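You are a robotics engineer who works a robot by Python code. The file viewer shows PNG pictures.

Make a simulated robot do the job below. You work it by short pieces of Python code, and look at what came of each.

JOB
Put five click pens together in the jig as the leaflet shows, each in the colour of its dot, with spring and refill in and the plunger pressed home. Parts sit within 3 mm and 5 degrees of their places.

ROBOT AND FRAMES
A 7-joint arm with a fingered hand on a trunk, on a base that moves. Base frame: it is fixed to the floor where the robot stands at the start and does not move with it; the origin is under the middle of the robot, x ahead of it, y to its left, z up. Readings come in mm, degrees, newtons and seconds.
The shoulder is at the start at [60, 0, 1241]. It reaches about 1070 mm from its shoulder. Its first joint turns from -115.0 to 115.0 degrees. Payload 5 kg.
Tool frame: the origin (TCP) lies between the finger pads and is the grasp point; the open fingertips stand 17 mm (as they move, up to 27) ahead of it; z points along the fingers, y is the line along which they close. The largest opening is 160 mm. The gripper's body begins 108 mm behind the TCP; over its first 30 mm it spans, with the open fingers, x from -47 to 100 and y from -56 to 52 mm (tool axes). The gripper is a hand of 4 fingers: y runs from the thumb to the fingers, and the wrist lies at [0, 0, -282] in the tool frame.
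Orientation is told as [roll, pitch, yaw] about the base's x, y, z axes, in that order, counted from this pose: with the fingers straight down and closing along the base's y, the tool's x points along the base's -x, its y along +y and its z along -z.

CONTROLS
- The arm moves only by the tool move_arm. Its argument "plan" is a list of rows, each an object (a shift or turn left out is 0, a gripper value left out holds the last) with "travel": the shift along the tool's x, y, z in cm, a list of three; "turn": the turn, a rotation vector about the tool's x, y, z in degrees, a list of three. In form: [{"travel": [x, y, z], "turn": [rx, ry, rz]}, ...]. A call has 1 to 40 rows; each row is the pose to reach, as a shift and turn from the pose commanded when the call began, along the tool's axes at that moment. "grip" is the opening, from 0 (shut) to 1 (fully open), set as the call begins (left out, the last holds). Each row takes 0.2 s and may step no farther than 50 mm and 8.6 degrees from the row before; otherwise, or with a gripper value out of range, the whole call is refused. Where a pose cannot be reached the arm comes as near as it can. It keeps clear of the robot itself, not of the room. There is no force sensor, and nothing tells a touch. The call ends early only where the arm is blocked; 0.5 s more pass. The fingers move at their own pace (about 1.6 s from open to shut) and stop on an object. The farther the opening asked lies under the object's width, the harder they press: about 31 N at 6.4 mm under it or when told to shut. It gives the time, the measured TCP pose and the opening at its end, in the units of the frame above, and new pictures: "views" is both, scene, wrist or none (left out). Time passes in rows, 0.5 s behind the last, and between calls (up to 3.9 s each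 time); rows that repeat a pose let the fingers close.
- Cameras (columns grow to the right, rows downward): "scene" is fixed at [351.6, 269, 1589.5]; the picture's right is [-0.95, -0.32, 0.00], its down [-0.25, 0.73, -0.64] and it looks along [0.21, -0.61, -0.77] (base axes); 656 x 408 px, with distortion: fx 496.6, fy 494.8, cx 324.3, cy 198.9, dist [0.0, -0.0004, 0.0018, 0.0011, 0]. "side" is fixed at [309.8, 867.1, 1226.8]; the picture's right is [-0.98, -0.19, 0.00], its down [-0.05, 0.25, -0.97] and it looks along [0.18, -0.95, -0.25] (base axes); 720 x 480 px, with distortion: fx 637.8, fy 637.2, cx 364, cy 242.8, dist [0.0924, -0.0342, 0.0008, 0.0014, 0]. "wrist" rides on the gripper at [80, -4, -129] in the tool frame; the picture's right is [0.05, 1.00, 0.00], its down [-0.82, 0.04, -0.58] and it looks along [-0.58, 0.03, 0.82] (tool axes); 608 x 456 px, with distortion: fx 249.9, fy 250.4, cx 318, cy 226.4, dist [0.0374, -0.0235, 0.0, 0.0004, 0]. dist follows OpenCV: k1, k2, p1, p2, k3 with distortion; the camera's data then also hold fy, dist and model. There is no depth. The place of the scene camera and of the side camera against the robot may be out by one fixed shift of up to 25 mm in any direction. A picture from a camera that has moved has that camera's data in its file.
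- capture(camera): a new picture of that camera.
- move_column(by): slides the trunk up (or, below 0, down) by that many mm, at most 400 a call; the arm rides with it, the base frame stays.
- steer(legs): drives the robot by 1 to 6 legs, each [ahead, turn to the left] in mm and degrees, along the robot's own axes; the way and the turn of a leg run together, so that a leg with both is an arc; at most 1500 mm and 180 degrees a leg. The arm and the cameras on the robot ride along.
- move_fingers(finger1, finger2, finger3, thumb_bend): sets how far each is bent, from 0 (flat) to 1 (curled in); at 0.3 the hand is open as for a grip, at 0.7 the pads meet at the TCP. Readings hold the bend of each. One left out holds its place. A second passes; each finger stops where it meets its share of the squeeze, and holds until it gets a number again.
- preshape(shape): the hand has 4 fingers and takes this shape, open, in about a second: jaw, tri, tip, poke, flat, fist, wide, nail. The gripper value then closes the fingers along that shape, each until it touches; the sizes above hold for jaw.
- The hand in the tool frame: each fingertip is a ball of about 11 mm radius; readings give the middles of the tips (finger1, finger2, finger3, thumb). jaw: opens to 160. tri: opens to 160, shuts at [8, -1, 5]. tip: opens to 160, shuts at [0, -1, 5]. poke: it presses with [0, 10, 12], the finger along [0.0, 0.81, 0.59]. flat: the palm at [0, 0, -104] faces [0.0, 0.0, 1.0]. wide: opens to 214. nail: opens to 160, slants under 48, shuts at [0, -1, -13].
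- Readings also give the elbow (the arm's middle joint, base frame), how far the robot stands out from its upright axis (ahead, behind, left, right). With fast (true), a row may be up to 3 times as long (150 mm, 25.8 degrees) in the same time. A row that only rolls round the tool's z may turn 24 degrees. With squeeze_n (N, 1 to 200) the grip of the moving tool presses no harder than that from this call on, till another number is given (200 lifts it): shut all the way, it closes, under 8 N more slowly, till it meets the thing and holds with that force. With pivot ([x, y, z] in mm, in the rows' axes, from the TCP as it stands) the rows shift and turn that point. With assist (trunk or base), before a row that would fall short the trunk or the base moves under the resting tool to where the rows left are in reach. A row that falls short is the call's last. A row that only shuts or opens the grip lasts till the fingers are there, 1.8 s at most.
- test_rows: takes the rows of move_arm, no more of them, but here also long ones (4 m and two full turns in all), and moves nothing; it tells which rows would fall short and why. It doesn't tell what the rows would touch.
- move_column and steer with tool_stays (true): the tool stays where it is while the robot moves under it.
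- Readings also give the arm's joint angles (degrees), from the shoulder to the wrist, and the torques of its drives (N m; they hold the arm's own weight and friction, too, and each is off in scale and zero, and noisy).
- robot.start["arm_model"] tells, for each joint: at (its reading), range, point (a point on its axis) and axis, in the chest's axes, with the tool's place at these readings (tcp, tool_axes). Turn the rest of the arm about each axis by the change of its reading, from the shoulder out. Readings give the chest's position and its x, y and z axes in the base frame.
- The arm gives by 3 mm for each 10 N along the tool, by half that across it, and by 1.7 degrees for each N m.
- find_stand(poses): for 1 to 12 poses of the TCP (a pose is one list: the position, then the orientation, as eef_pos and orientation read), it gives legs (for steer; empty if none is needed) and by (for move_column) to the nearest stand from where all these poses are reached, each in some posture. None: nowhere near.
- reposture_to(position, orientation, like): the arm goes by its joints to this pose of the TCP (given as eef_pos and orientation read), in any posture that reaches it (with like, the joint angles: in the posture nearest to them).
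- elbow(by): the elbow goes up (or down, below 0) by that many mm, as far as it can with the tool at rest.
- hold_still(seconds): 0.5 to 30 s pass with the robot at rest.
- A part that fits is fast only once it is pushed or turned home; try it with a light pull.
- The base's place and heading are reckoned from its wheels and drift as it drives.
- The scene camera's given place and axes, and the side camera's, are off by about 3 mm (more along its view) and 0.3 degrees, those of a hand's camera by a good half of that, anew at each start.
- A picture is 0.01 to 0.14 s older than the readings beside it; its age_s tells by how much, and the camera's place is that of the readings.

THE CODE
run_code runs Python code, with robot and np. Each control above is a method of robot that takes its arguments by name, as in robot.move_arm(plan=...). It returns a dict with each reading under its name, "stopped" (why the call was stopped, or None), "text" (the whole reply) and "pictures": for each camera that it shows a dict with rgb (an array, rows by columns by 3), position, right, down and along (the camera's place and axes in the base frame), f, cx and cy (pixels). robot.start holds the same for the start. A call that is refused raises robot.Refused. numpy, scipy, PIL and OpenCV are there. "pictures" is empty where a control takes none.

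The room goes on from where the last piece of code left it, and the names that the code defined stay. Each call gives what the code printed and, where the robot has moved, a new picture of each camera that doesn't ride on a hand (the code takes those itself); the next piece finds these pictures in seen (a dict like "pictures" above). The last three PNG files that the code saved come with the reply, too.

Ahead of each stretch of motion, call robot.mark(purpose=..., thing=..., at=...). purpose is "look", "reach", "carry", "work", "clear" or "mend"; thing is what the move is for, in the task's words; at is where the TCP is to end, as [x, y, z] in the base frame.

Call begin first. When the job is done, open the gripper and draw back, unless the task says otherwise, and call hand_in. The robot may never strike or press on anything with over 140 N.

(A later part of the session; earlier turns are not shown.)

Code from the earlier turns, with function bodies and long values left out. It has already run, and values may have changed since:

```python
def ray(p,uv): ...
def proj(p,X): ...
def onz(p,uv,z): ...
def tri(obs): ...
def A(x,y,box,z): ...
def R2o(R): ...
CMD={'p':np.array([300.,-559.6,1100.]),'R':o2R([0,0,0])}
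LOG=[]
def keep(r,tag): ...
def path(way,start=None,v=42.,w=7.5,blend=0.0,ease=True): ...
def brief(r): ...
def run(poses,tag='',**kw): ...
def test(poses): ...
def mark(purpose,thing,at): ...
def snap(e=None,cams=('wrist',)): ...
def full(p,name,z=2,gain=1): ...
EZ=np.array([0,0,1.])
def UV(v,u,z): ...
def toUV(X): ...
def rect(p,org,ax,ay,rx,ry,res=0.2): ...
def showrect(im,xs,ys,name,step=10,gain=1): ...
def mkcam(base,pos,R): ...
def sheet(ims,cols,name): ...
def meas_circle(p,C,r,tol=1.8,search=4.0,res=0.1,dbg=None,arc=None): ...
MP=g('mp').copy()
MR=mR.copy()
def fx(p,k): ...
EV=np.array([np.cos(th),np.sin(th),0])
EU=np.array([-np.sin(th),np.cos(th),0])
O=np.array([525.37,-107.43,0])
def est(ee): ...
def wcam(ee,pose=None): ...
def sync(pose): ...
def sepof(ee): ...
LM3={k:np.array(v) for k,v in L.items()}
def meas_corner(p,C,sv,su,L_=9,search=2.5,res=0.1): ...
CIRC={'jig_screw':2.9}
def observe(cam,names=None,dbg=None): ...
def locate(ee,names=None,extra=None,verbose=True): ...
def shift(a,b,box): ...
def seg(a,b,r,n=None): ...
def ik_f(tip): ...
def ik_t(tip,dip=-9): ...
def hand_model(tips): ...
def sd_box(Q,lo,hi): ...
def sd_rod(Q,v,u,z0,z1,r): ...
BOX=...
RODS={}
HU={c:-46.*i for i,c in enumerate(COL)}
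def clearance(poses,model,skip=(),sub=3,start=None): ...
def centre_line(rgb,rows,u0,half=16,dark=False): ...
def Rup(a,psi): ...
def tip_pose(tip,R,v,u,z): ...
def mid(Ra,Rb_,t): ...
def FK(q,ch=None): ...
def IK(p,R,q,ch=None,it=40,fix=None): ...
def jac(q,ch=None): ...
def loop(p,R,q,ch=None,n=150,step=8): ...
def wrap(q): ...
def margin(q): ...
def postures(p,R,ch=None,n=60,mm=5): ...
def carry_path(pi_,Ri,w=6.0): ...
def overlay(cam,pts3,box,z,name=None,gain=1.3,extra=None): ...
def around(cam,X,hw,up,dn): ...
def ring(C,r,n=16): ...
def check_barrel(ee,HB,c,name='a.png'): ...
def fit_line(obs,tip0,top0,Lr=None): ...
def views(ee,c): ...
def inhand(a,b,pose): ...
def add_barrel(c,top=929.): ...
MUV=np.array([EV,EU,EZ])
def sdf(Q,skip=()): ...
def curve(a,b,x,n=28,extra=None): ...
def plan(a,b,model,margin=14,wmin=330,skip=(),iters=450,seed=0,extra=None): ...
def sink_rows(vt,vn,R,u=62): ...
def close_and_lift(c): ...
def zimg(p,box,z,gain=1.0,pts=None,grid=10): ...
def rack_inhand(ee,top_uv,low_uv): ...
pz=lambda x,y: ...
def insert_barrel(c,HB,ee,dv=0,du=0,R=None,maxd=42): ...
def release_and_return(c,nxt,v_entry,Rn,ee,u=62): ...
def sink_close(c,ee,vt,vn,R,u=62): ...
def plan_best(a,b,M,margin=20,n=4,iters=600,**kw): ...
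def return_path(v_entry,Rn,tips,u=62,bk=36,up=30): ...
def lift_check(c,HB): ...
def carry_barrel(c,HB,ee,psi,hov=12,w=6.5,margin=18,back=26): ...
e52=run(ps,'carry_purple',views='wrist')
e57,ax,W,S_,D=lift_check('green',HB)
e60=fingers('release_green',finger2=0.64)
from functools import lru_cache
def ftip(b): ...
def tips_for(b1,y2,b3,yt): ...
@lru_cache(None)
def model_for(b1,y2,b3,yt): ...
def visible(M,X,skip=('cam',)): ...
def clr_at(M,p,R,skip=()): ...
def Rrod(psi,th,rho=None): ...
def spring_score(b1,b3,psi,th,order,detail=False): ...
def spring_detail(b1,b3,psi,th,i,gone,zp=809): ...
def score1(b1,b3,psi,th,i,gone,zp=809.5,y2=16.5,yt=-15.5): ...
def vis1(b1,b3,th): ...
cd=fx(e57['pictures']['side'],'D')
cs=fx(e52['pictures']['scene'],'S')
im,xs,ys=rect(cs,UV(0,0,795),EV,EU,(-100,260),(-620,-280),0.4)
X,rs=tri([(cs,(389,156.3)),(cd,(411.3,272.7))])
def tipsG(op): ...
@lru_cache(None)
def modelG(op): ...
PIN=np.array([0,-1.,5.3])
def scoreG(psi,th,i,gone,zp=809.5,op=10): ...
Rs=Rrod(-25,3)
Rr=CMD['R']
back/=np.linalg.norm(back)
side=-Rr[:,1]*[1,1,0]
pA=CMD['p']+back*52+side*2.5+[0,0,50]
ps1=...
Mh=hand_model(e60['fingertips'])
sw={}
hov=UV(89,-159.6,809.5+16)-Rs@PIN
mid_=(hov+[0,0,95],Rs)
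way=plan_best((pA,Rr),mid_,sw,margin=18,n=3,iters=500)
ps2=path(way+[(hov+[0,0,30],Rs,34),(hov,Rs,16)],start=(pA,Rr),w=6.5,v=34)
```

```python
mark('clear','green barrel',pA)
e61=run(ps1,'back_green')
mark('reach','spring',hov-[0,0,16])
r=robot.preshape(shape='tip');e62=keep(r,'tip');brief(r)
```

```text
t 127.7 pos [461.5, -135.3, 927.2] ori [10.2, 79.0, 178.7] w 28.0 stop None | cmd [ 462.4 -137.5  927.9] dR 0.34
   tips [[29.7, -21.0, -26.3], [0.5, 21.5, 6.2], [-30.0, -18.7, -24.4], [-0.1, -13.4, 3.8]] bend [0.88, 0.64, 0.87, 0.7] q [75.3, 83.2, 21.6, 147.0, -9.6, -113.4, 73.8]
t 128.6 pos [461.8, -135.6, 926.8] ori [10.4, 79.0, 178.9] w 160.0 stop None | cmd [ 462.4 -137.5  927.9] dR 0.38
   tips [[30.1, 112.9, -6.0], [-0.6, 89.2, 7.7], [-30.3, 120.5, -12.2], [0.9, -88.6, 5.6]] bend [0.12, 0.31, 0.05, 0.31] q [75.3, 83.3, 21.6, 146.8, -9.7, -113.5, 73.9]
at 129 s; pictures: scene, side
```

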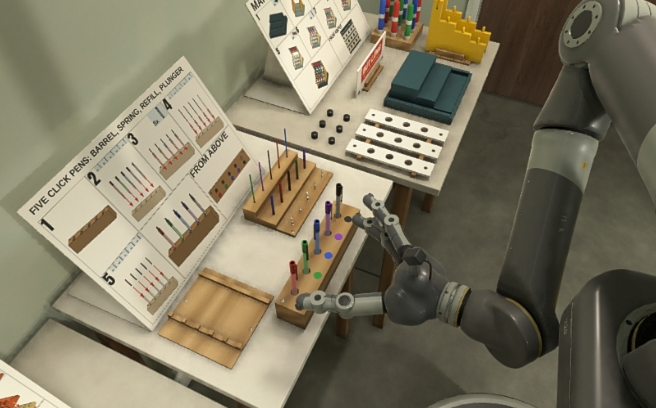

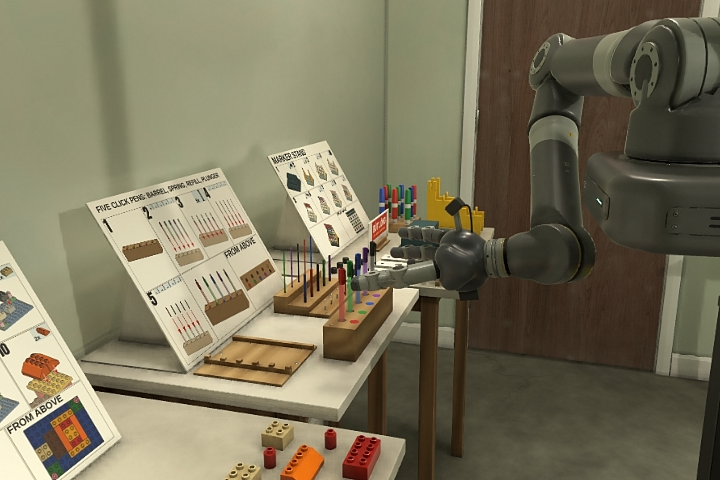

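```python
snap(e62,('wrist','side','scene'));locate(e62);full(e62['pictures']['wrist'],'a.png',2.5,1.1)
print(CIRC,list(LM3))
```

```text
fix [0. 0. 0.] [0. 0. 0.] [] res 0 vs cmd [-0.7  1.9 -0.7]
{'jig_screw': 2.9, 'd_red': 7.5, 'd_green': 7.5, 'd_blue': 7.5, 'd_purple': 7.5, 'd_black': 7.5, 'h_red': 7.4, 'h_green': 7.4, 'h_blue': 7.4, 'h_purple': 7.4, 'h_black': 7.4} ['rack_c3', 'rack_c4', 'rack_c2', 'rack_screw', 'rail1', 'jig_screw', 'jig_c2', 'jig_c1', 'bt_green', 'bt_purple', 'bt_red', 'bt_black', 'bt_blue', 'p_purple_b', 'p_green_b', 'p_black_b', 'p_red_b', 'p_blue_b', 'p_purple_t', 'p_green_t', 'p_black_t', 'r_blue_t', 'r_red_t', 'r_purple_t', 'r_black_b', 'r_purple_b', 'h_red', 'd_red', 'h_green', 'd_green', 'h_blue', 'd_blue', 'h_purple', 'd_purple', 'h_black', 'd_black', 'st_c', 'st_c2', 'leaf_bl', 'leaf_tl', 'leaf_tr', 's1', 's5']
at 129 s; pictures: a.png
```

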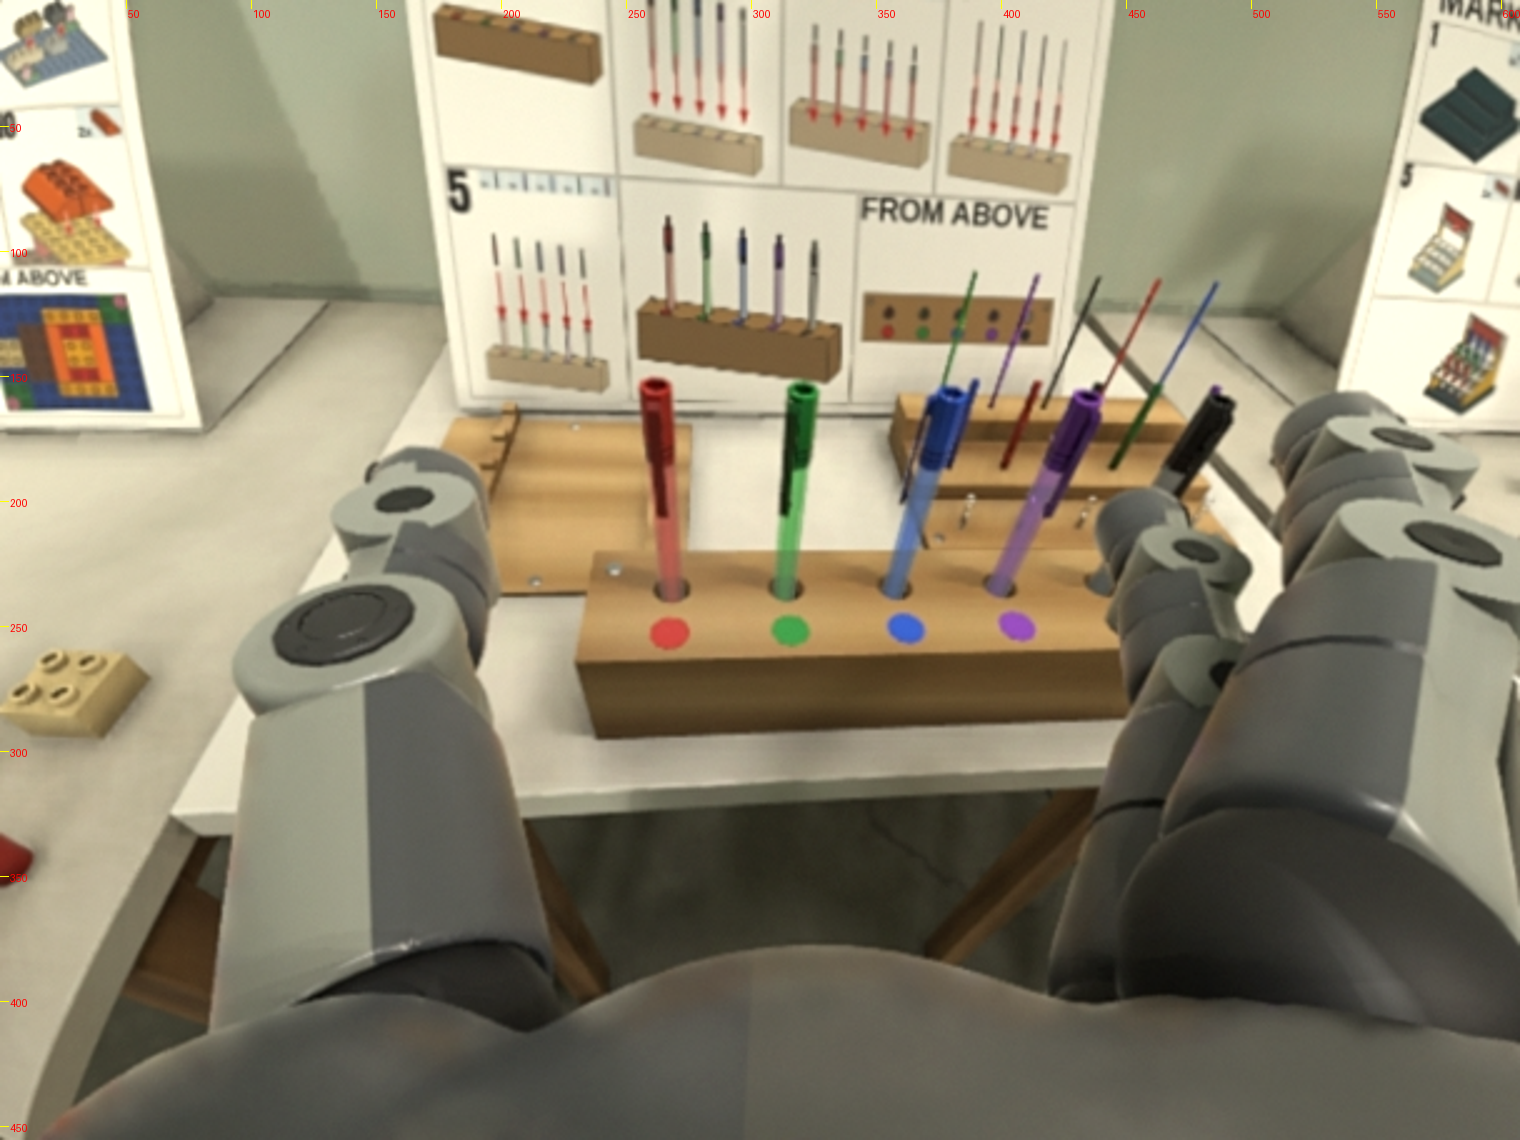

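```python
cam=wcam(e62,est(e62));dbg=[]
for k in('jig_screw','d_red','d_green','d_blue','d_purple'):
    Cc,rr,rms,ok=meas_circle(cam,LM3[k],CIRC[k],tol=0.9,search=3,dbg=dbg);print(k,np.round(toUV(Cc)-toUV(LM3[k]),2),round(rr,2),round(rms,2),ok)
cs=fx(e62['pictures']['scene'],'S');cd=fx(e62['pictures']['side'],'D')
T=np.array([UV(0,HU[c],929) for c in HU])
ims=[]
for cc,hw,z in((cam,10,16),(cs,8,20),(cd,8,20)):
    for X in T:ims.append(overlay(cc,[X],around(cc,X,hw,hw,hw),z,gain=1.5,extra=ring(X,4.7,12)))
sheet(ims,5,'a.png');sheet(dbg,5,'b.png')
```

```text
jig_screw [-0.93  0.42  0.  ] 2.53 0.08 0.5416666666666666
d_red [0.5  1.52 0.  ] 7.42 0.13 0.9444444444444444
d_green [0.64 1.67 0.  ] 7.41 0.1 0.8333333333333334
d_blue [1.1  1.28 0.  ] 7.27 0.18 0.8194444444444444
d_purple [1.1  1.16 0.  ] 7.46 0.16 0.8055555555555556
at 129 s; pictures: a.png, b.png
```

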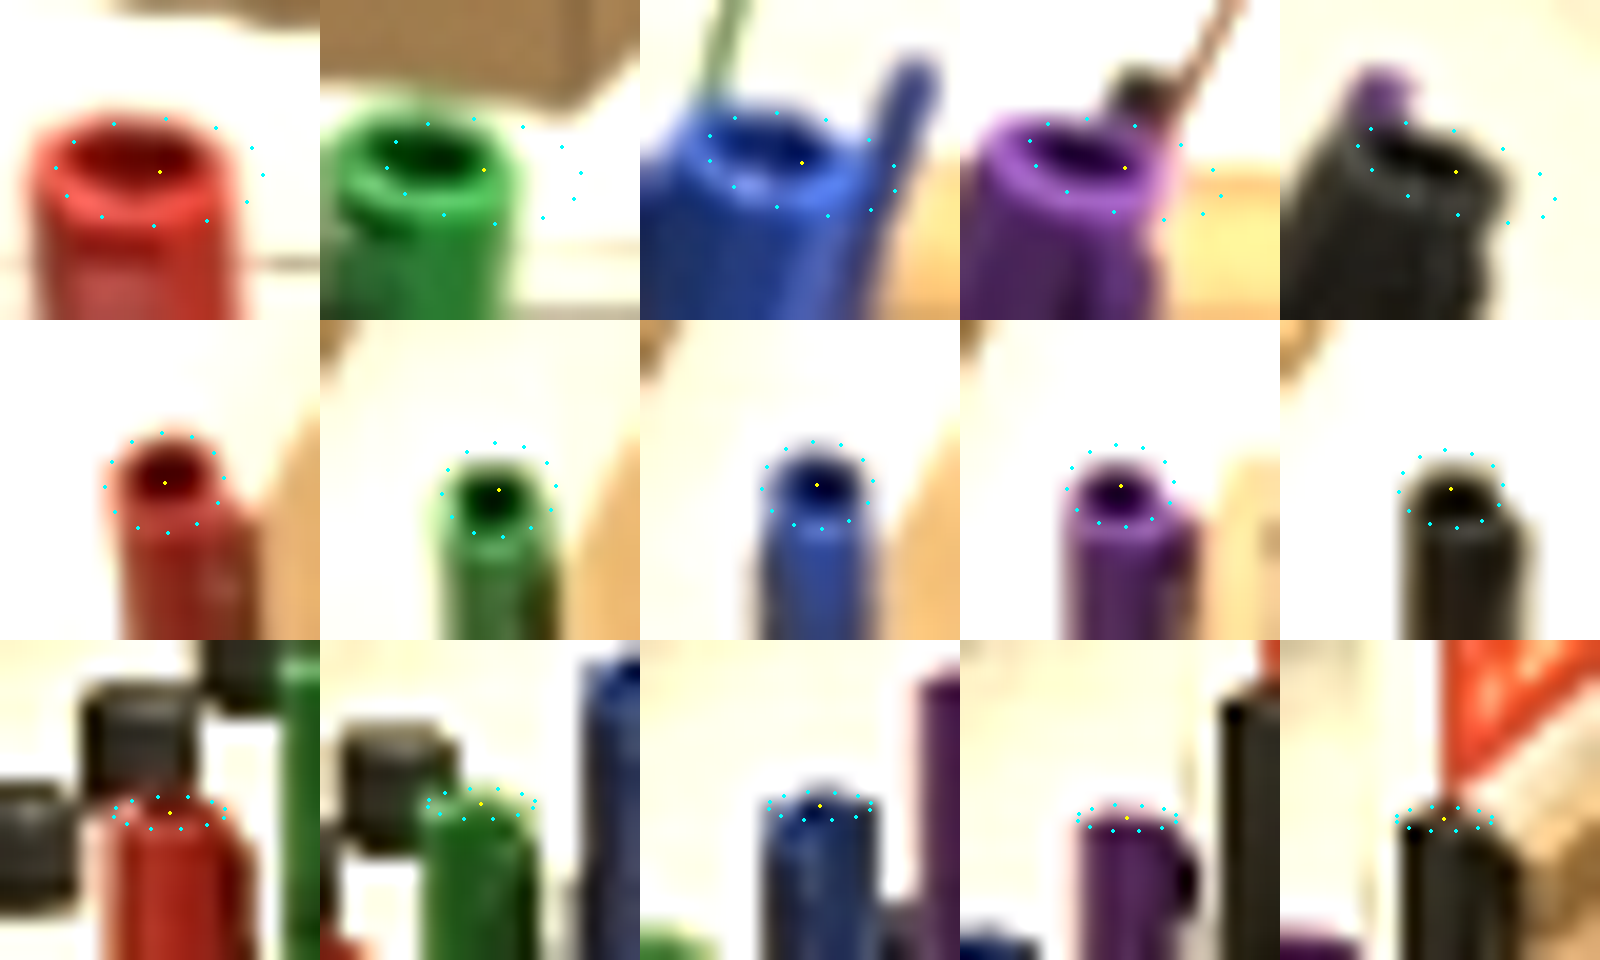

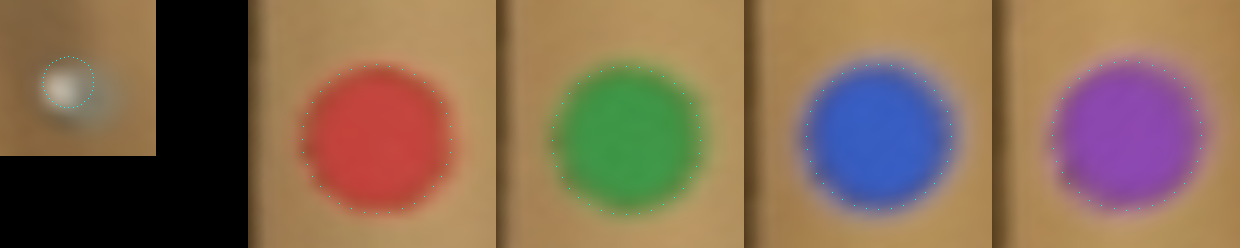

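```python
ex=[]
for k in('d_red','d_green','d_blue','d_purple'):
    Cc,rr,rms,ok=meas_circle(cam,LM3[k],CIRC[k],tol=0.9,search=3);ex.append((LM3[k],proj(cam,Cc),0.25))
locate(e62,names=['x'],extra=ex);cw=wcam(e62)
WP=[(132,163),(108,160),(128,157),(115,158),(140,163)];SP=[(167,156),(172,178),(177,164),(159,174),(172,176)]
MOUTH={}
for c,X,w_,s_ in zip(HU,T,WP,SP):
    Y,rs=tri([(cw,A(*w_,around(cam,X,10,10,10),16)),(cs,A(*s_,around(cs,X,8,8,8),20))]);MOUTH[c]=Y;print(c,np.round(toUV(Y)-[0,HU[c],0],1),rs)
ps2b=path(way+[(hov+[0,0,30],Rs,34),(hov+[0,0,4],Rs,16)],start=(pA,Rr),w=6.5,v=34)
e63=run(ps2b,'hov_s0',grip=10/160,squeeze_n=4,views='wrist');locate(e63);full(e63['pictures']['wrist'],'a.png',2.5,1.1)
```

```text
fix [-0.45 -1.49 -0.33] [ 0.02  0.01 -0.06] [] res 0.9 vs cmd [-1.1  0.4 -1. ]
red [-0.00e+00 -4.00e-01  9.29e+02] [array([ 0.2, -0.2]), array([0. , 0.1])]
green [2.000e-01 1.000e+00 9.288e+02] [array([ 0.1, -0.1]), array([-0. ,  0.1])]
blue [ 2.000e-01 -2.000e-01  9.286e+02] [array([ 0.2, -0.1]), array([-0. ,  0.1])]
purple [-2.00e-01  1.00e+00  9.29e+02] [array([ 0.1, -0. ]), array([-0.,  0.])]
black [-4.00e-01  7.00e-01  9.29e+02] [array([-0.1,  0. ]), array([ 0., -0.])]
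t 133.1 pos [597.8, -274.7, 834.4] ori [5.7, 3.3, 149.2] w 11.5 stop None | cmd [ 597.4 -275.4  834.9] dR 0.37
   tips [[29.9, 124.6, -15.0], [0.1, 14.5, 5.9], [-29.7, 124.9, -14.7], [0.1, -18.2, 3.9]] bend [0.02, 0.68, 0.02, 0.67] q [13.1, 56.7, -15.2, 91.4, 3.5, 36.0, 79.6]
  fix [-0.38 -0.21  0.4 ] [0.   0.01 0.01] ['h_purple'] res 0.2 vs cmd [-0.4  0.7  0.8]
at 133 s; pictures: scene, side, a.png
```

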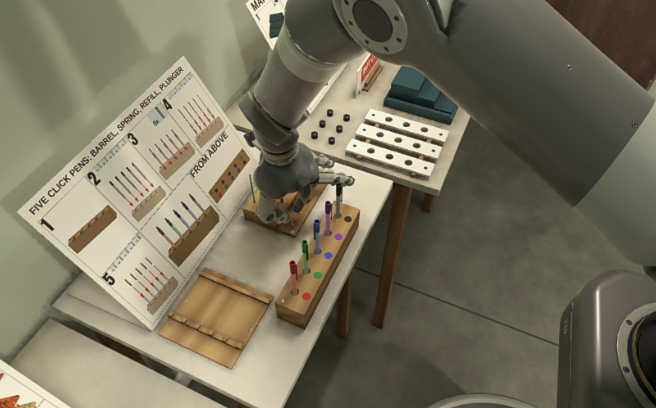

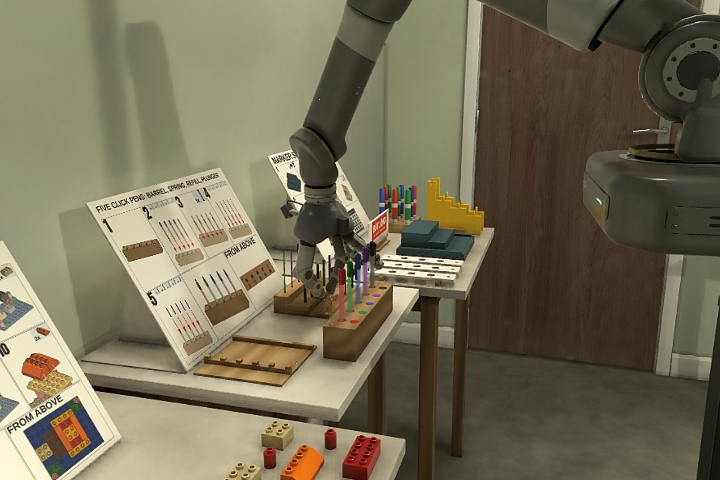

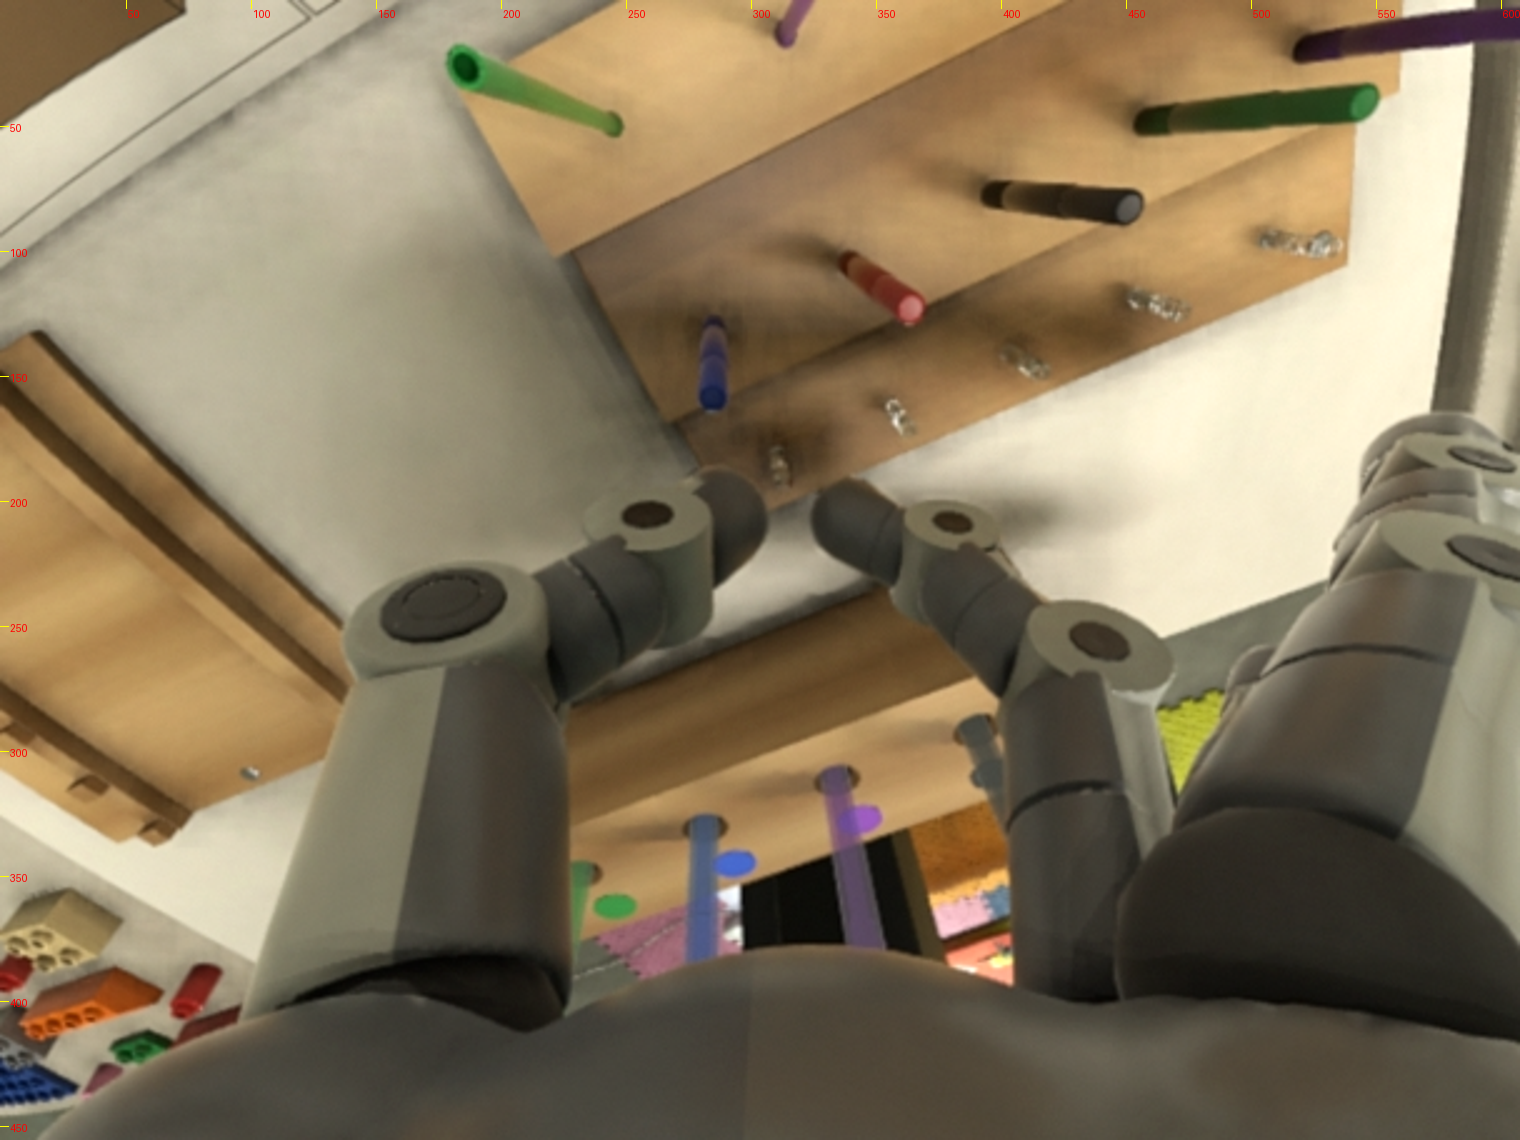

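```python
cw=wcam(e63);ims=[];bx=[]
for i in range(5):
    P=np.array([UV(89,-159.6-36*i,z) for z in(788.5,814)]);b=around(cw,P.mean(0),22,18,18);bx.append(b)
    ims.append(overlay(cw,P,b,13,gain=1.4,extra=np.r_[ring(P[0],2.3,8),ring(P[1],2.3,8)]))
P=np.array([UV(132,-159.6-36*3,z) for z in(801,859.5)])
sheet(ims,3,'a.png')
ims=[]
for i in range(5):
    P=np.array([UV(132,-159.6-36*i,z) for z in(801,859.5)]);b=around(cw,P.mean(0),60,30,30)
    ims.append(overlay(cw,P,b,5,gain=1.4))
P=np.array([UV(175,-159.6,z) for z in(816.5,900.5)]);ims.append(overlay(cw,P,around(cw,P.mean(0),60,30,30),5,gain=1.4))
sheet(ims,3,'b.png')
```

```text
at 133 s; pictures: a.png, b.png
```

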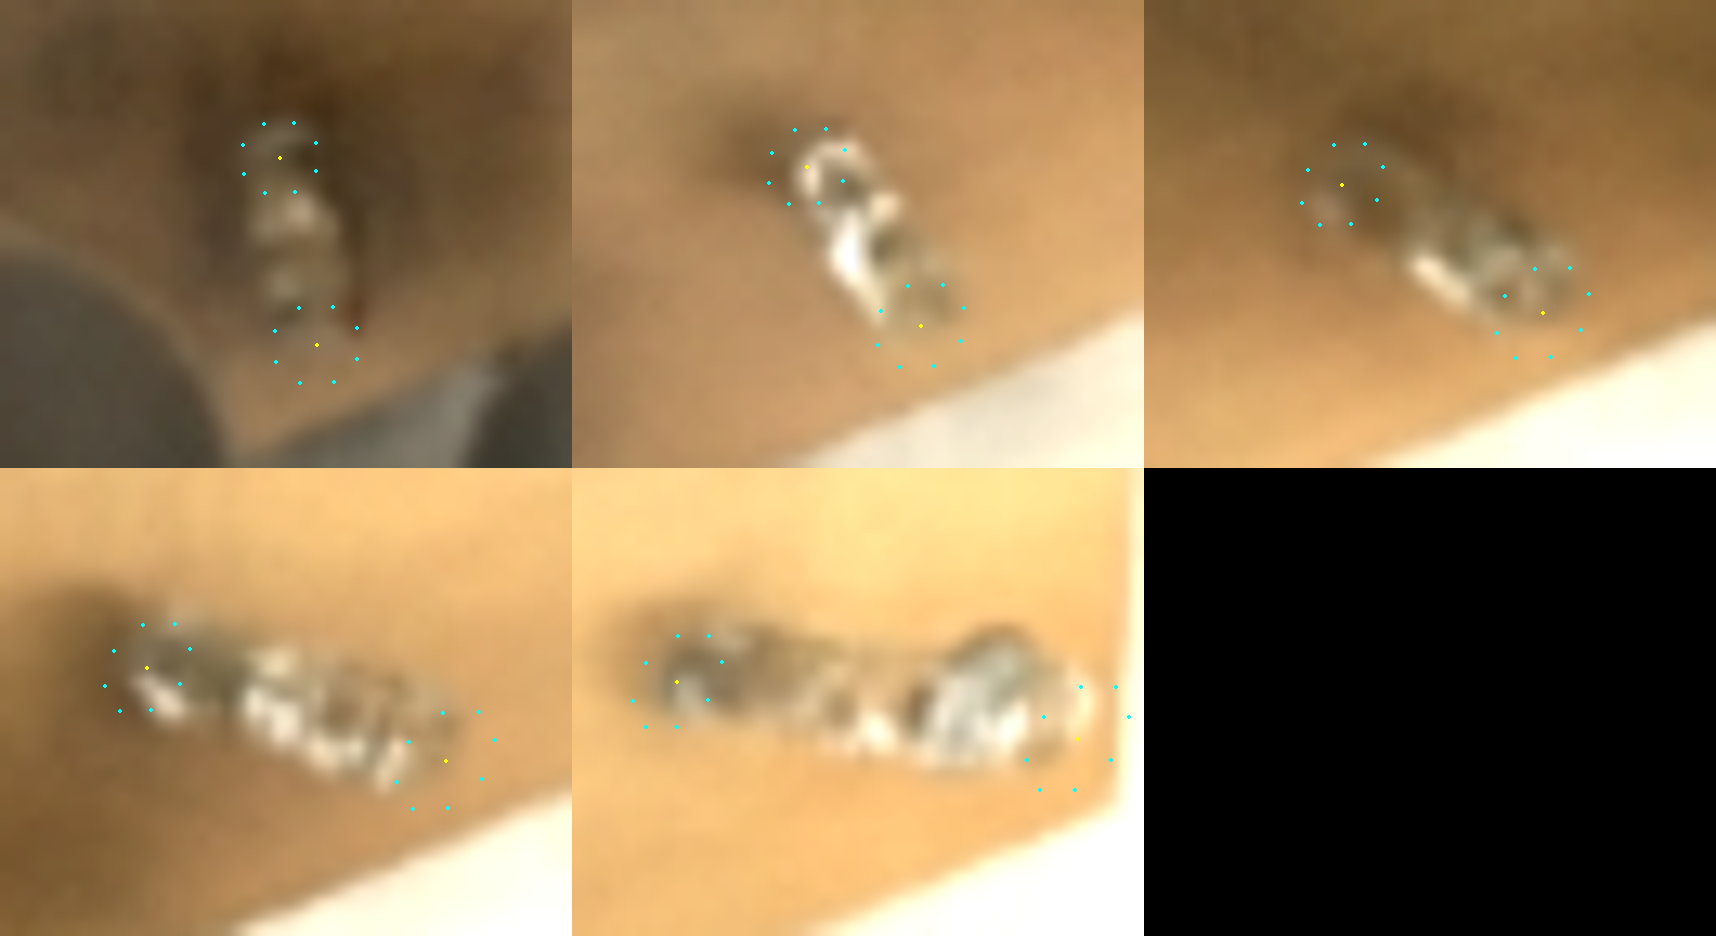

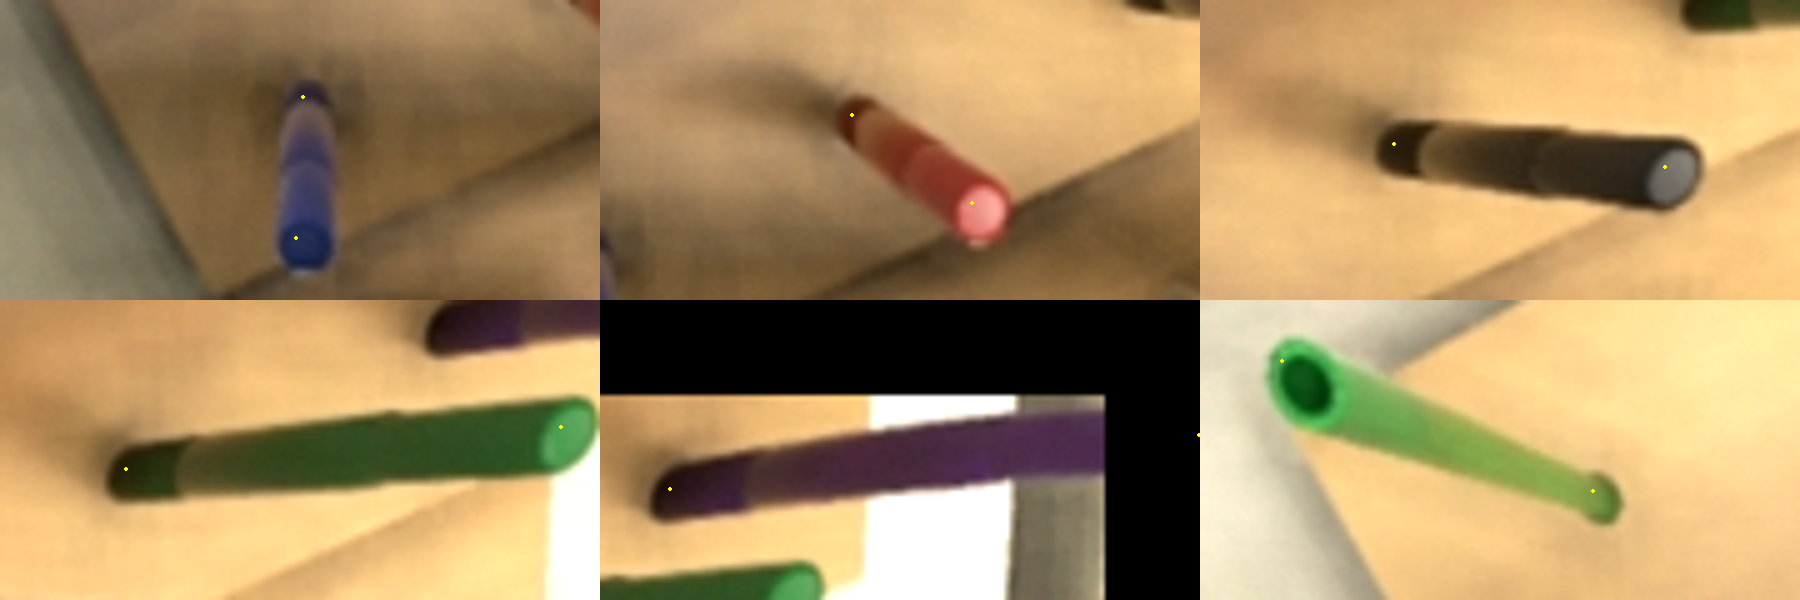

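```python
np.set_printoptions(suppress=True)
B=[(285,162),(260,177),(211,190),(170,200),(133,212)];Tp=[(307,308),(348,303),(391,280),(415,267),(478,247)]
for i in range(5):
    b=onz(cw,A(*B[i],bx[i],13),789.0);o,v=ray(cw,A(*Tp[i],bx[i],13));t=((b-o)[:2]@v[:2])/(v[:2]@v[:2]);X=o+t*v
    print(i,np.round(toUV(b)-[0,-159.6-36*i,0],1),np.round(toUV(X)-[0,-159.6-36*i,0],1),np.round(toUV(onz(cw,A(*Tp[i],bx[i],13),811))-[0,-159.6-36*i,0],1))
t,R=e63['pose'];print('pinch',toUV(t+R@PIN),e63['fingertips'])
# pads as the camera sees them
ct=mkcam(e63['pictures']['wrist'],MP,MR)
def padfit(ee,name=None):
    ct=mkcam(ee['pictures']['wrist'],MP,MR);out=[]
    for j,r_ in((3,12.2),(1,10.1)):
        C=np.array(ee['fingertips'][j],float);d=C-MP;d/=np.linalg.norm(d);a=np.cross(d,[1,0,0]);a/=np.linalg.norm(a);b=np.cross(d,a)
        out+= [C+r_*(np.cos(t)*a+np.sin(t)*b) for t in np.linspace(0,2*np.pi,24,endpoint=False)]
    return ct,np.array(out)
ct,pp=padfit(e63);overlay(ct,pp,(270,165,360,235),14,'a.png',gain=1.8)
```

```text
0 [ 88.9  -0.2 789. ] [ 89.    0.1 809.2] [ 89.8  -0.1 811. ]
1 [ 88.   -1.1 789. ] [ 88.   -0.9 809.2] [ 88.8  -0.7 811. ]
2 [ 88.6  -0.4 789. ] [ 89.2  -1.2 810.6] [ 89.4  -1.  811. ]
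3 [ 88.7  -0.9 789. ] [ 88.9  -1.1 809.8] [ 89.5  -0.4 811. ]
4 [ 88.7  -1.1 789. ] [ 89.1  -1.3 810.7] [ 89.3  -1.1 811. ]
pinch [  88.65319365 -158.93701259  830.29074613] [[29.9, 124.6, -15.0], [0.1, 14.5, 5.9], [-29.7, 124.9, -14.7], [0.1, -18.2, 3.9]]
at 133 s; pictures: a.png
```

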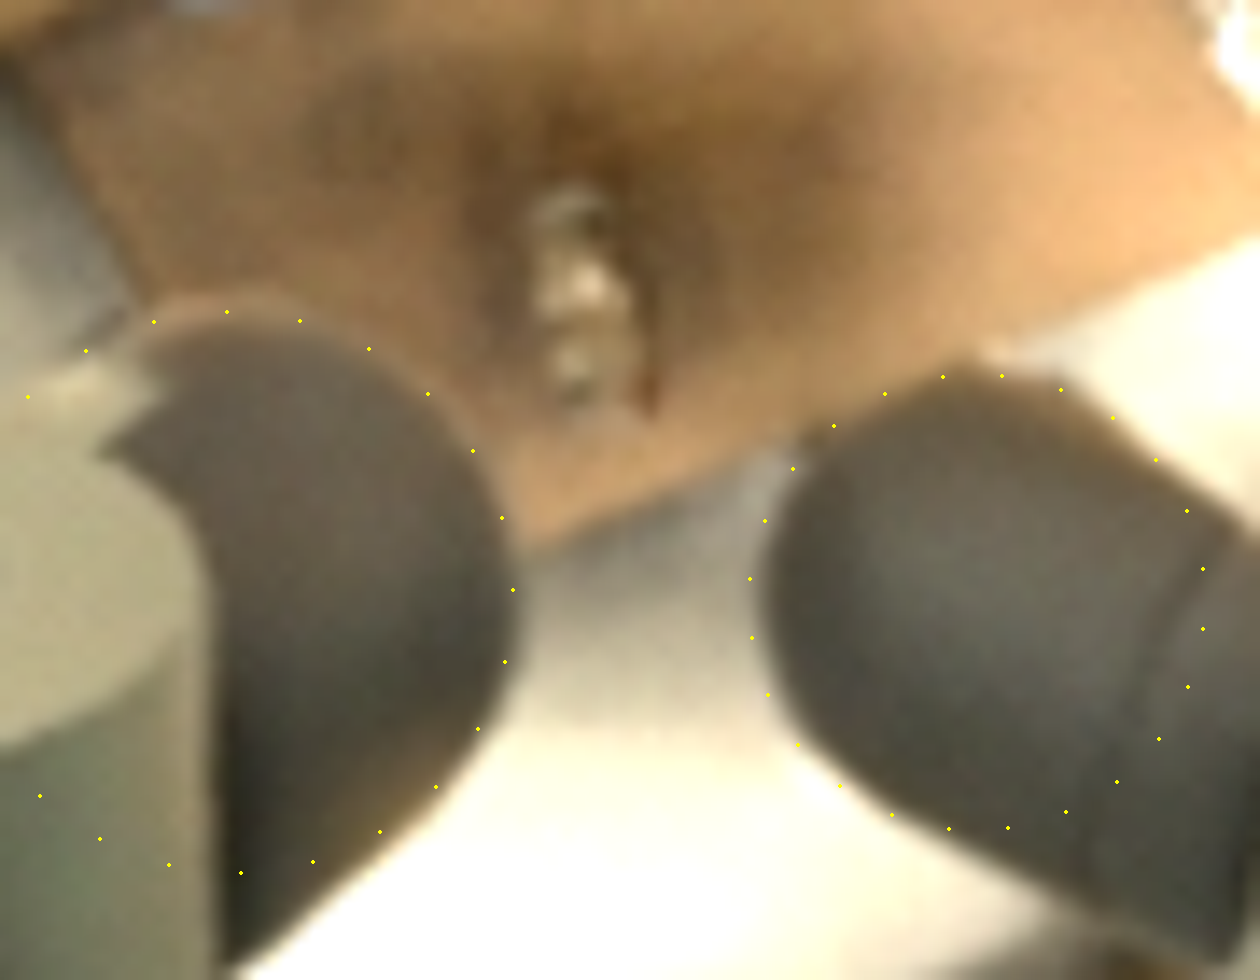

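```python
PIN=np.array([0,-0.6,5.0])
SPR={0:(88.9,-159.8),1:(88.6,-196.2),2:(88.8,-232.2),3:(88.8,-268.4),4:(88.8,-304.6)}
for i in range(5):RODS['s%d'%i]=(88.8,SPR[i][1],788,811,2.3)
def pinch_pose(v,u,z,R):return UV(v,u,z)-R@PIN
def down_to(ee,v,u,z,R,fr=(0.3,0.62,0.87,1.0)):
    sync(ee['pose']);p0=CMD['p'].copy();p1=pinch_pose(v,u,z,R)
    return [(np.r_[p0[:2]+(p1-p0)[:2]*min(1,f*2),p0[2]+(p1-p0)[2]*f],R) for f in fr]
def closeup(ee,name='a.png',pts=None,gain=1.7,box=(270,160,360,235),z=12,extra=None):
    return overlay(wcam(ee),pts if pts is not None else [ee['pose'][0]+ee['pose'][1]@PIN],box,z,name,gain=gain,extra=extra)
ps=down_to(e63,*SPR[0],807.4,Rs)
e64=run(ps,'down_s0',views='wrist');t,R=locate(e64);print('pinch',np.round(toUV(t+R@PIN),1),e64['joint torques'],e63['joint torques'])
closeup(e64,pts=[t+R@PIN],extra=[UV(*SPR[0],z) for z in(789,800,810.5)])
```

```text
t 134.2 pos [597.7, -274.1, 809.7] ori [5.3, 2.9, 149.2] w 11.5 stop None | cmd [ 597.5 -275.3  812.4] dR 0.23
   tips [[29.9, 124.6, -15.0], [0.1, 14.5, 5.9], [-29.7, 124.9, -14.7], [0.1, -18.2, 3.9]] bend [0.02, 0.68, 0.01, 0.67] q [13.9, 59.6, -14.4, 89.7, 4.5, 34.9, 79.4]
  fix [-0.3  -0.12  0.48] [0.   0.01 0.01] ['h_purple'] res 0.2 vs cmd [-0.6  0.7 -1.5]
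pinch [  88.3 -159.1  805.9] [-0.02, -22.86, -0.88, -11.14, -0.06, -0.22, 0.02] [-0.72, -21.74, -0.17, -11.06, 0.02, -0.26, 0.06]
at 134 s; pictures: scene, side, a.png
```

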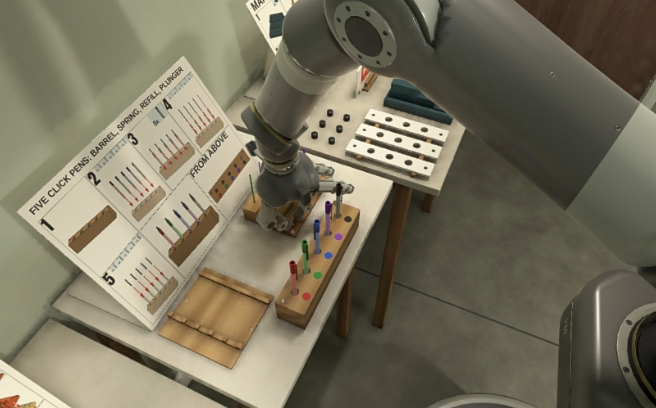

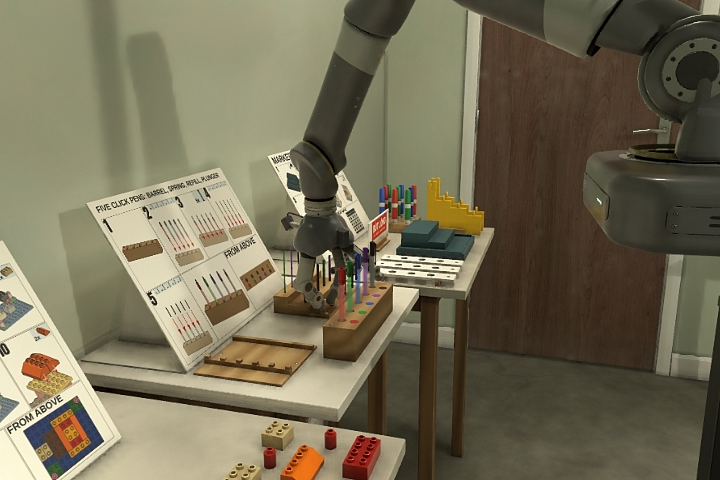

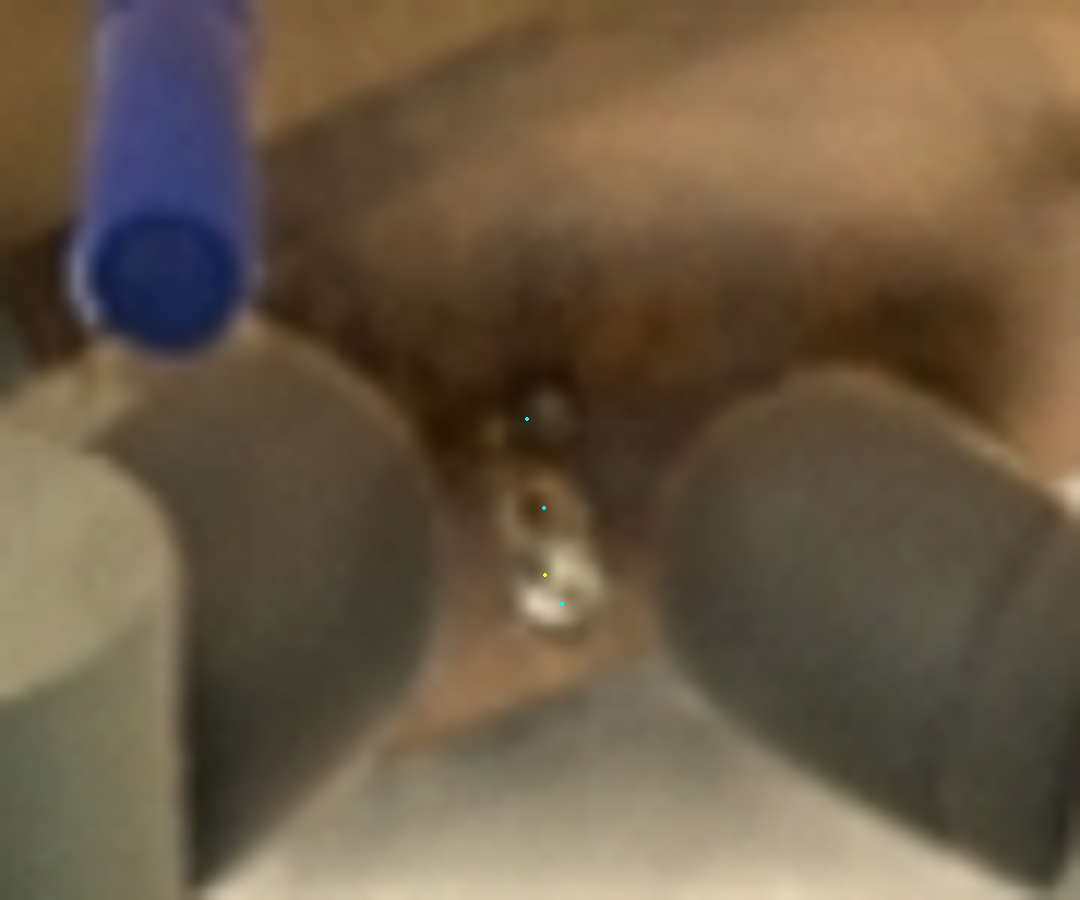

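```python
def grip(g,tag,**kw):
    r=robot.move_arm(plan=[{"travel":[0,0,0],"turn":[0,0,0]}],grip=g,**kw);e=keep(r,tag);brief(r);return e
e65=grip(0,'close_s0',squeeze_n=4,views='wrist');t,R=locate(e65);print('pinch',np.round(toUV(t+R@PIN),1),sepof(e65),e65['joint torques'])
closeup(e65,pts=[t+R@PIN],extra=[UV(*SPR[0],z) for z in(789,800,810.5)],gain=2)
```

```text
t 135.3 pos [597.6, -274.3, 810.0] ori [5.3, 3.0, 149.1] w 1.7 stop None | cmd [ 597.5 -275.3  812.4] dR 0.24
   tips [[30.4, 116.9, -8.7], [-0.4, 9.8, 5.3], [-30.1, 117.0, -8.9], [0.1, -15.1, 4.4]] bend [0.09, 0.7, 0.09, 0.69] q [13.9, 59.6, -14.4, 89.7, 4.5, 34.9, 79.4]
  fix [-0.34 -0.27  0.44] [0.01 0.01 0.01] ['h_purple'] res 0.2 vs cmd [-0.7  0.4 -1.2]
pinch [  88.2 -159.4  806.2] 24.921276050796433 [0.39, -22.62, -0.96, -10.97, -0.07, -0.24, 0.08]
at 135 s; pictures: scene, side, a.png
```

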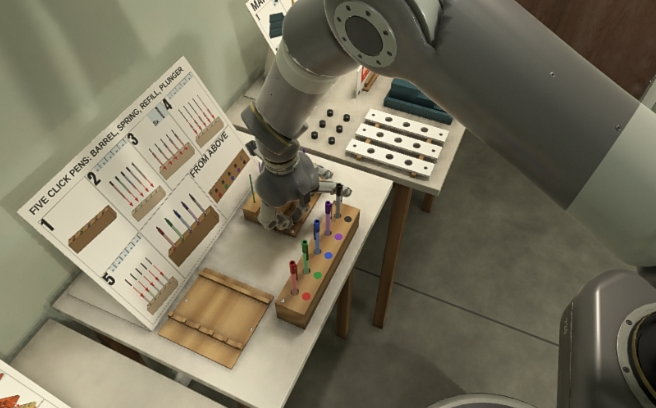

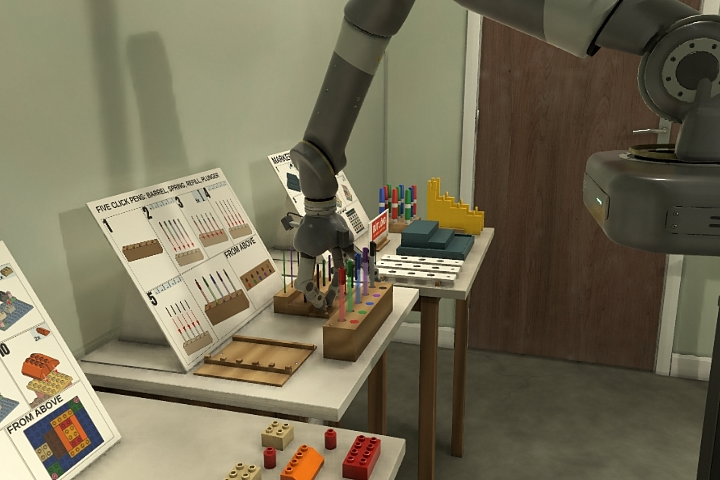

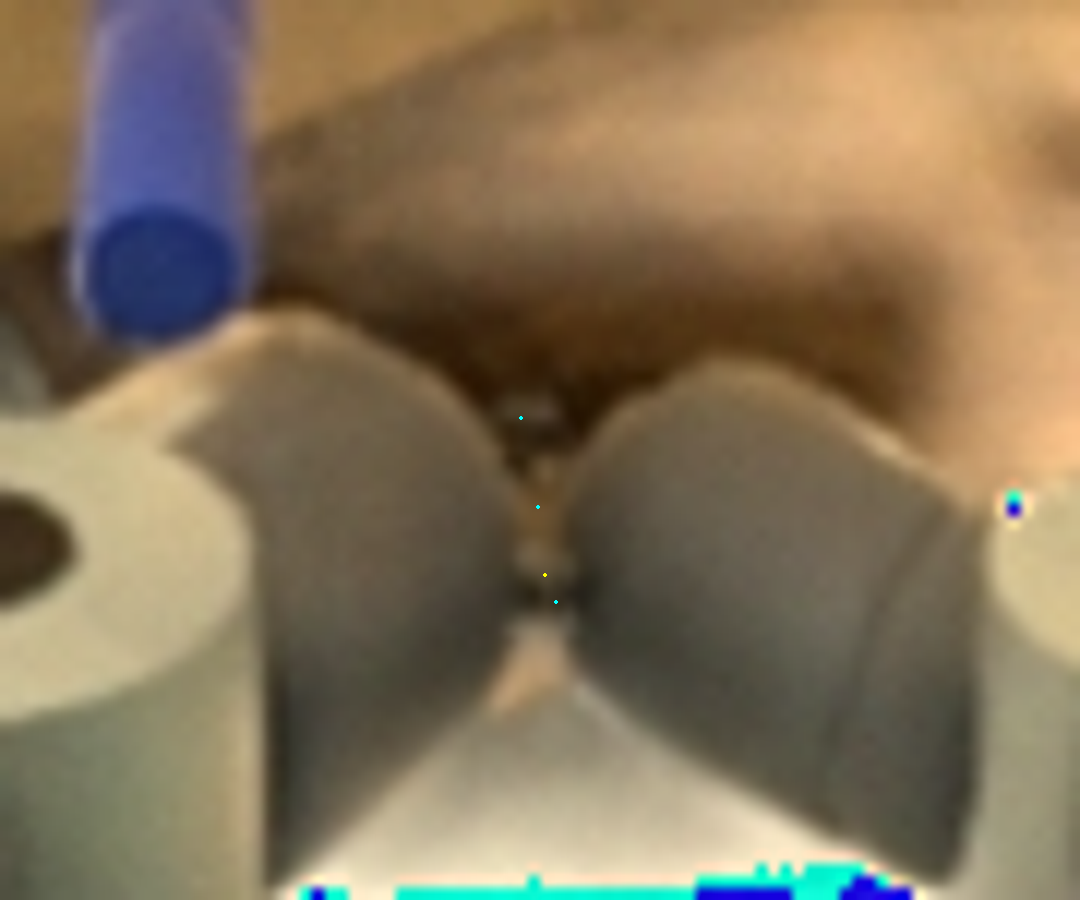

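```python
mark('carry','spring',pinch_pose(0,0,940,Rs))
ps=[(CMD['p']+[0,0,z],CMD['R']) for z in(2,5,10,17,30,48,62)]
e66=run(ps,'lift_s0',views='wrist');t,R=locate(e66);print('pinch',np.round(toUV(t+R@PIN),1),sepof(e66))
closeup(e66,pts=[t+R@PIN],extra=[t+R@PIN-EZ*k for k in(-4,9,17.5)],gain=1.2,box=(270,120,360,235),z=10)
```

```text
t 137.2 pos [598.7, -273.7, 872.5] ori [5.3, 3.0, 149.1] w 1.0 stop None | cmd [ 597.5 -275.3  874.4] dR 0.24
   tips [[30.8, 106.6, -1.0], [-0.4, 9.8, 5.3], [-30.6, 104.9, -0.1], [0.1, -15.1, 4.4]] bend [0.17, 0.7, 0.19, 0.69] q [12.5, 52.7, -16.3, 92.3, 2.5, 40.1, 77.8]
  fix [0. 0. 0.] [0. 0. 0.] [] res 0 vs cmd [ 0.9  1.1 -1.4]
pinch [  89.8 -158.7  868. ] 24.921276050796433
at 137 s; pictures: scene, side, a.png
```

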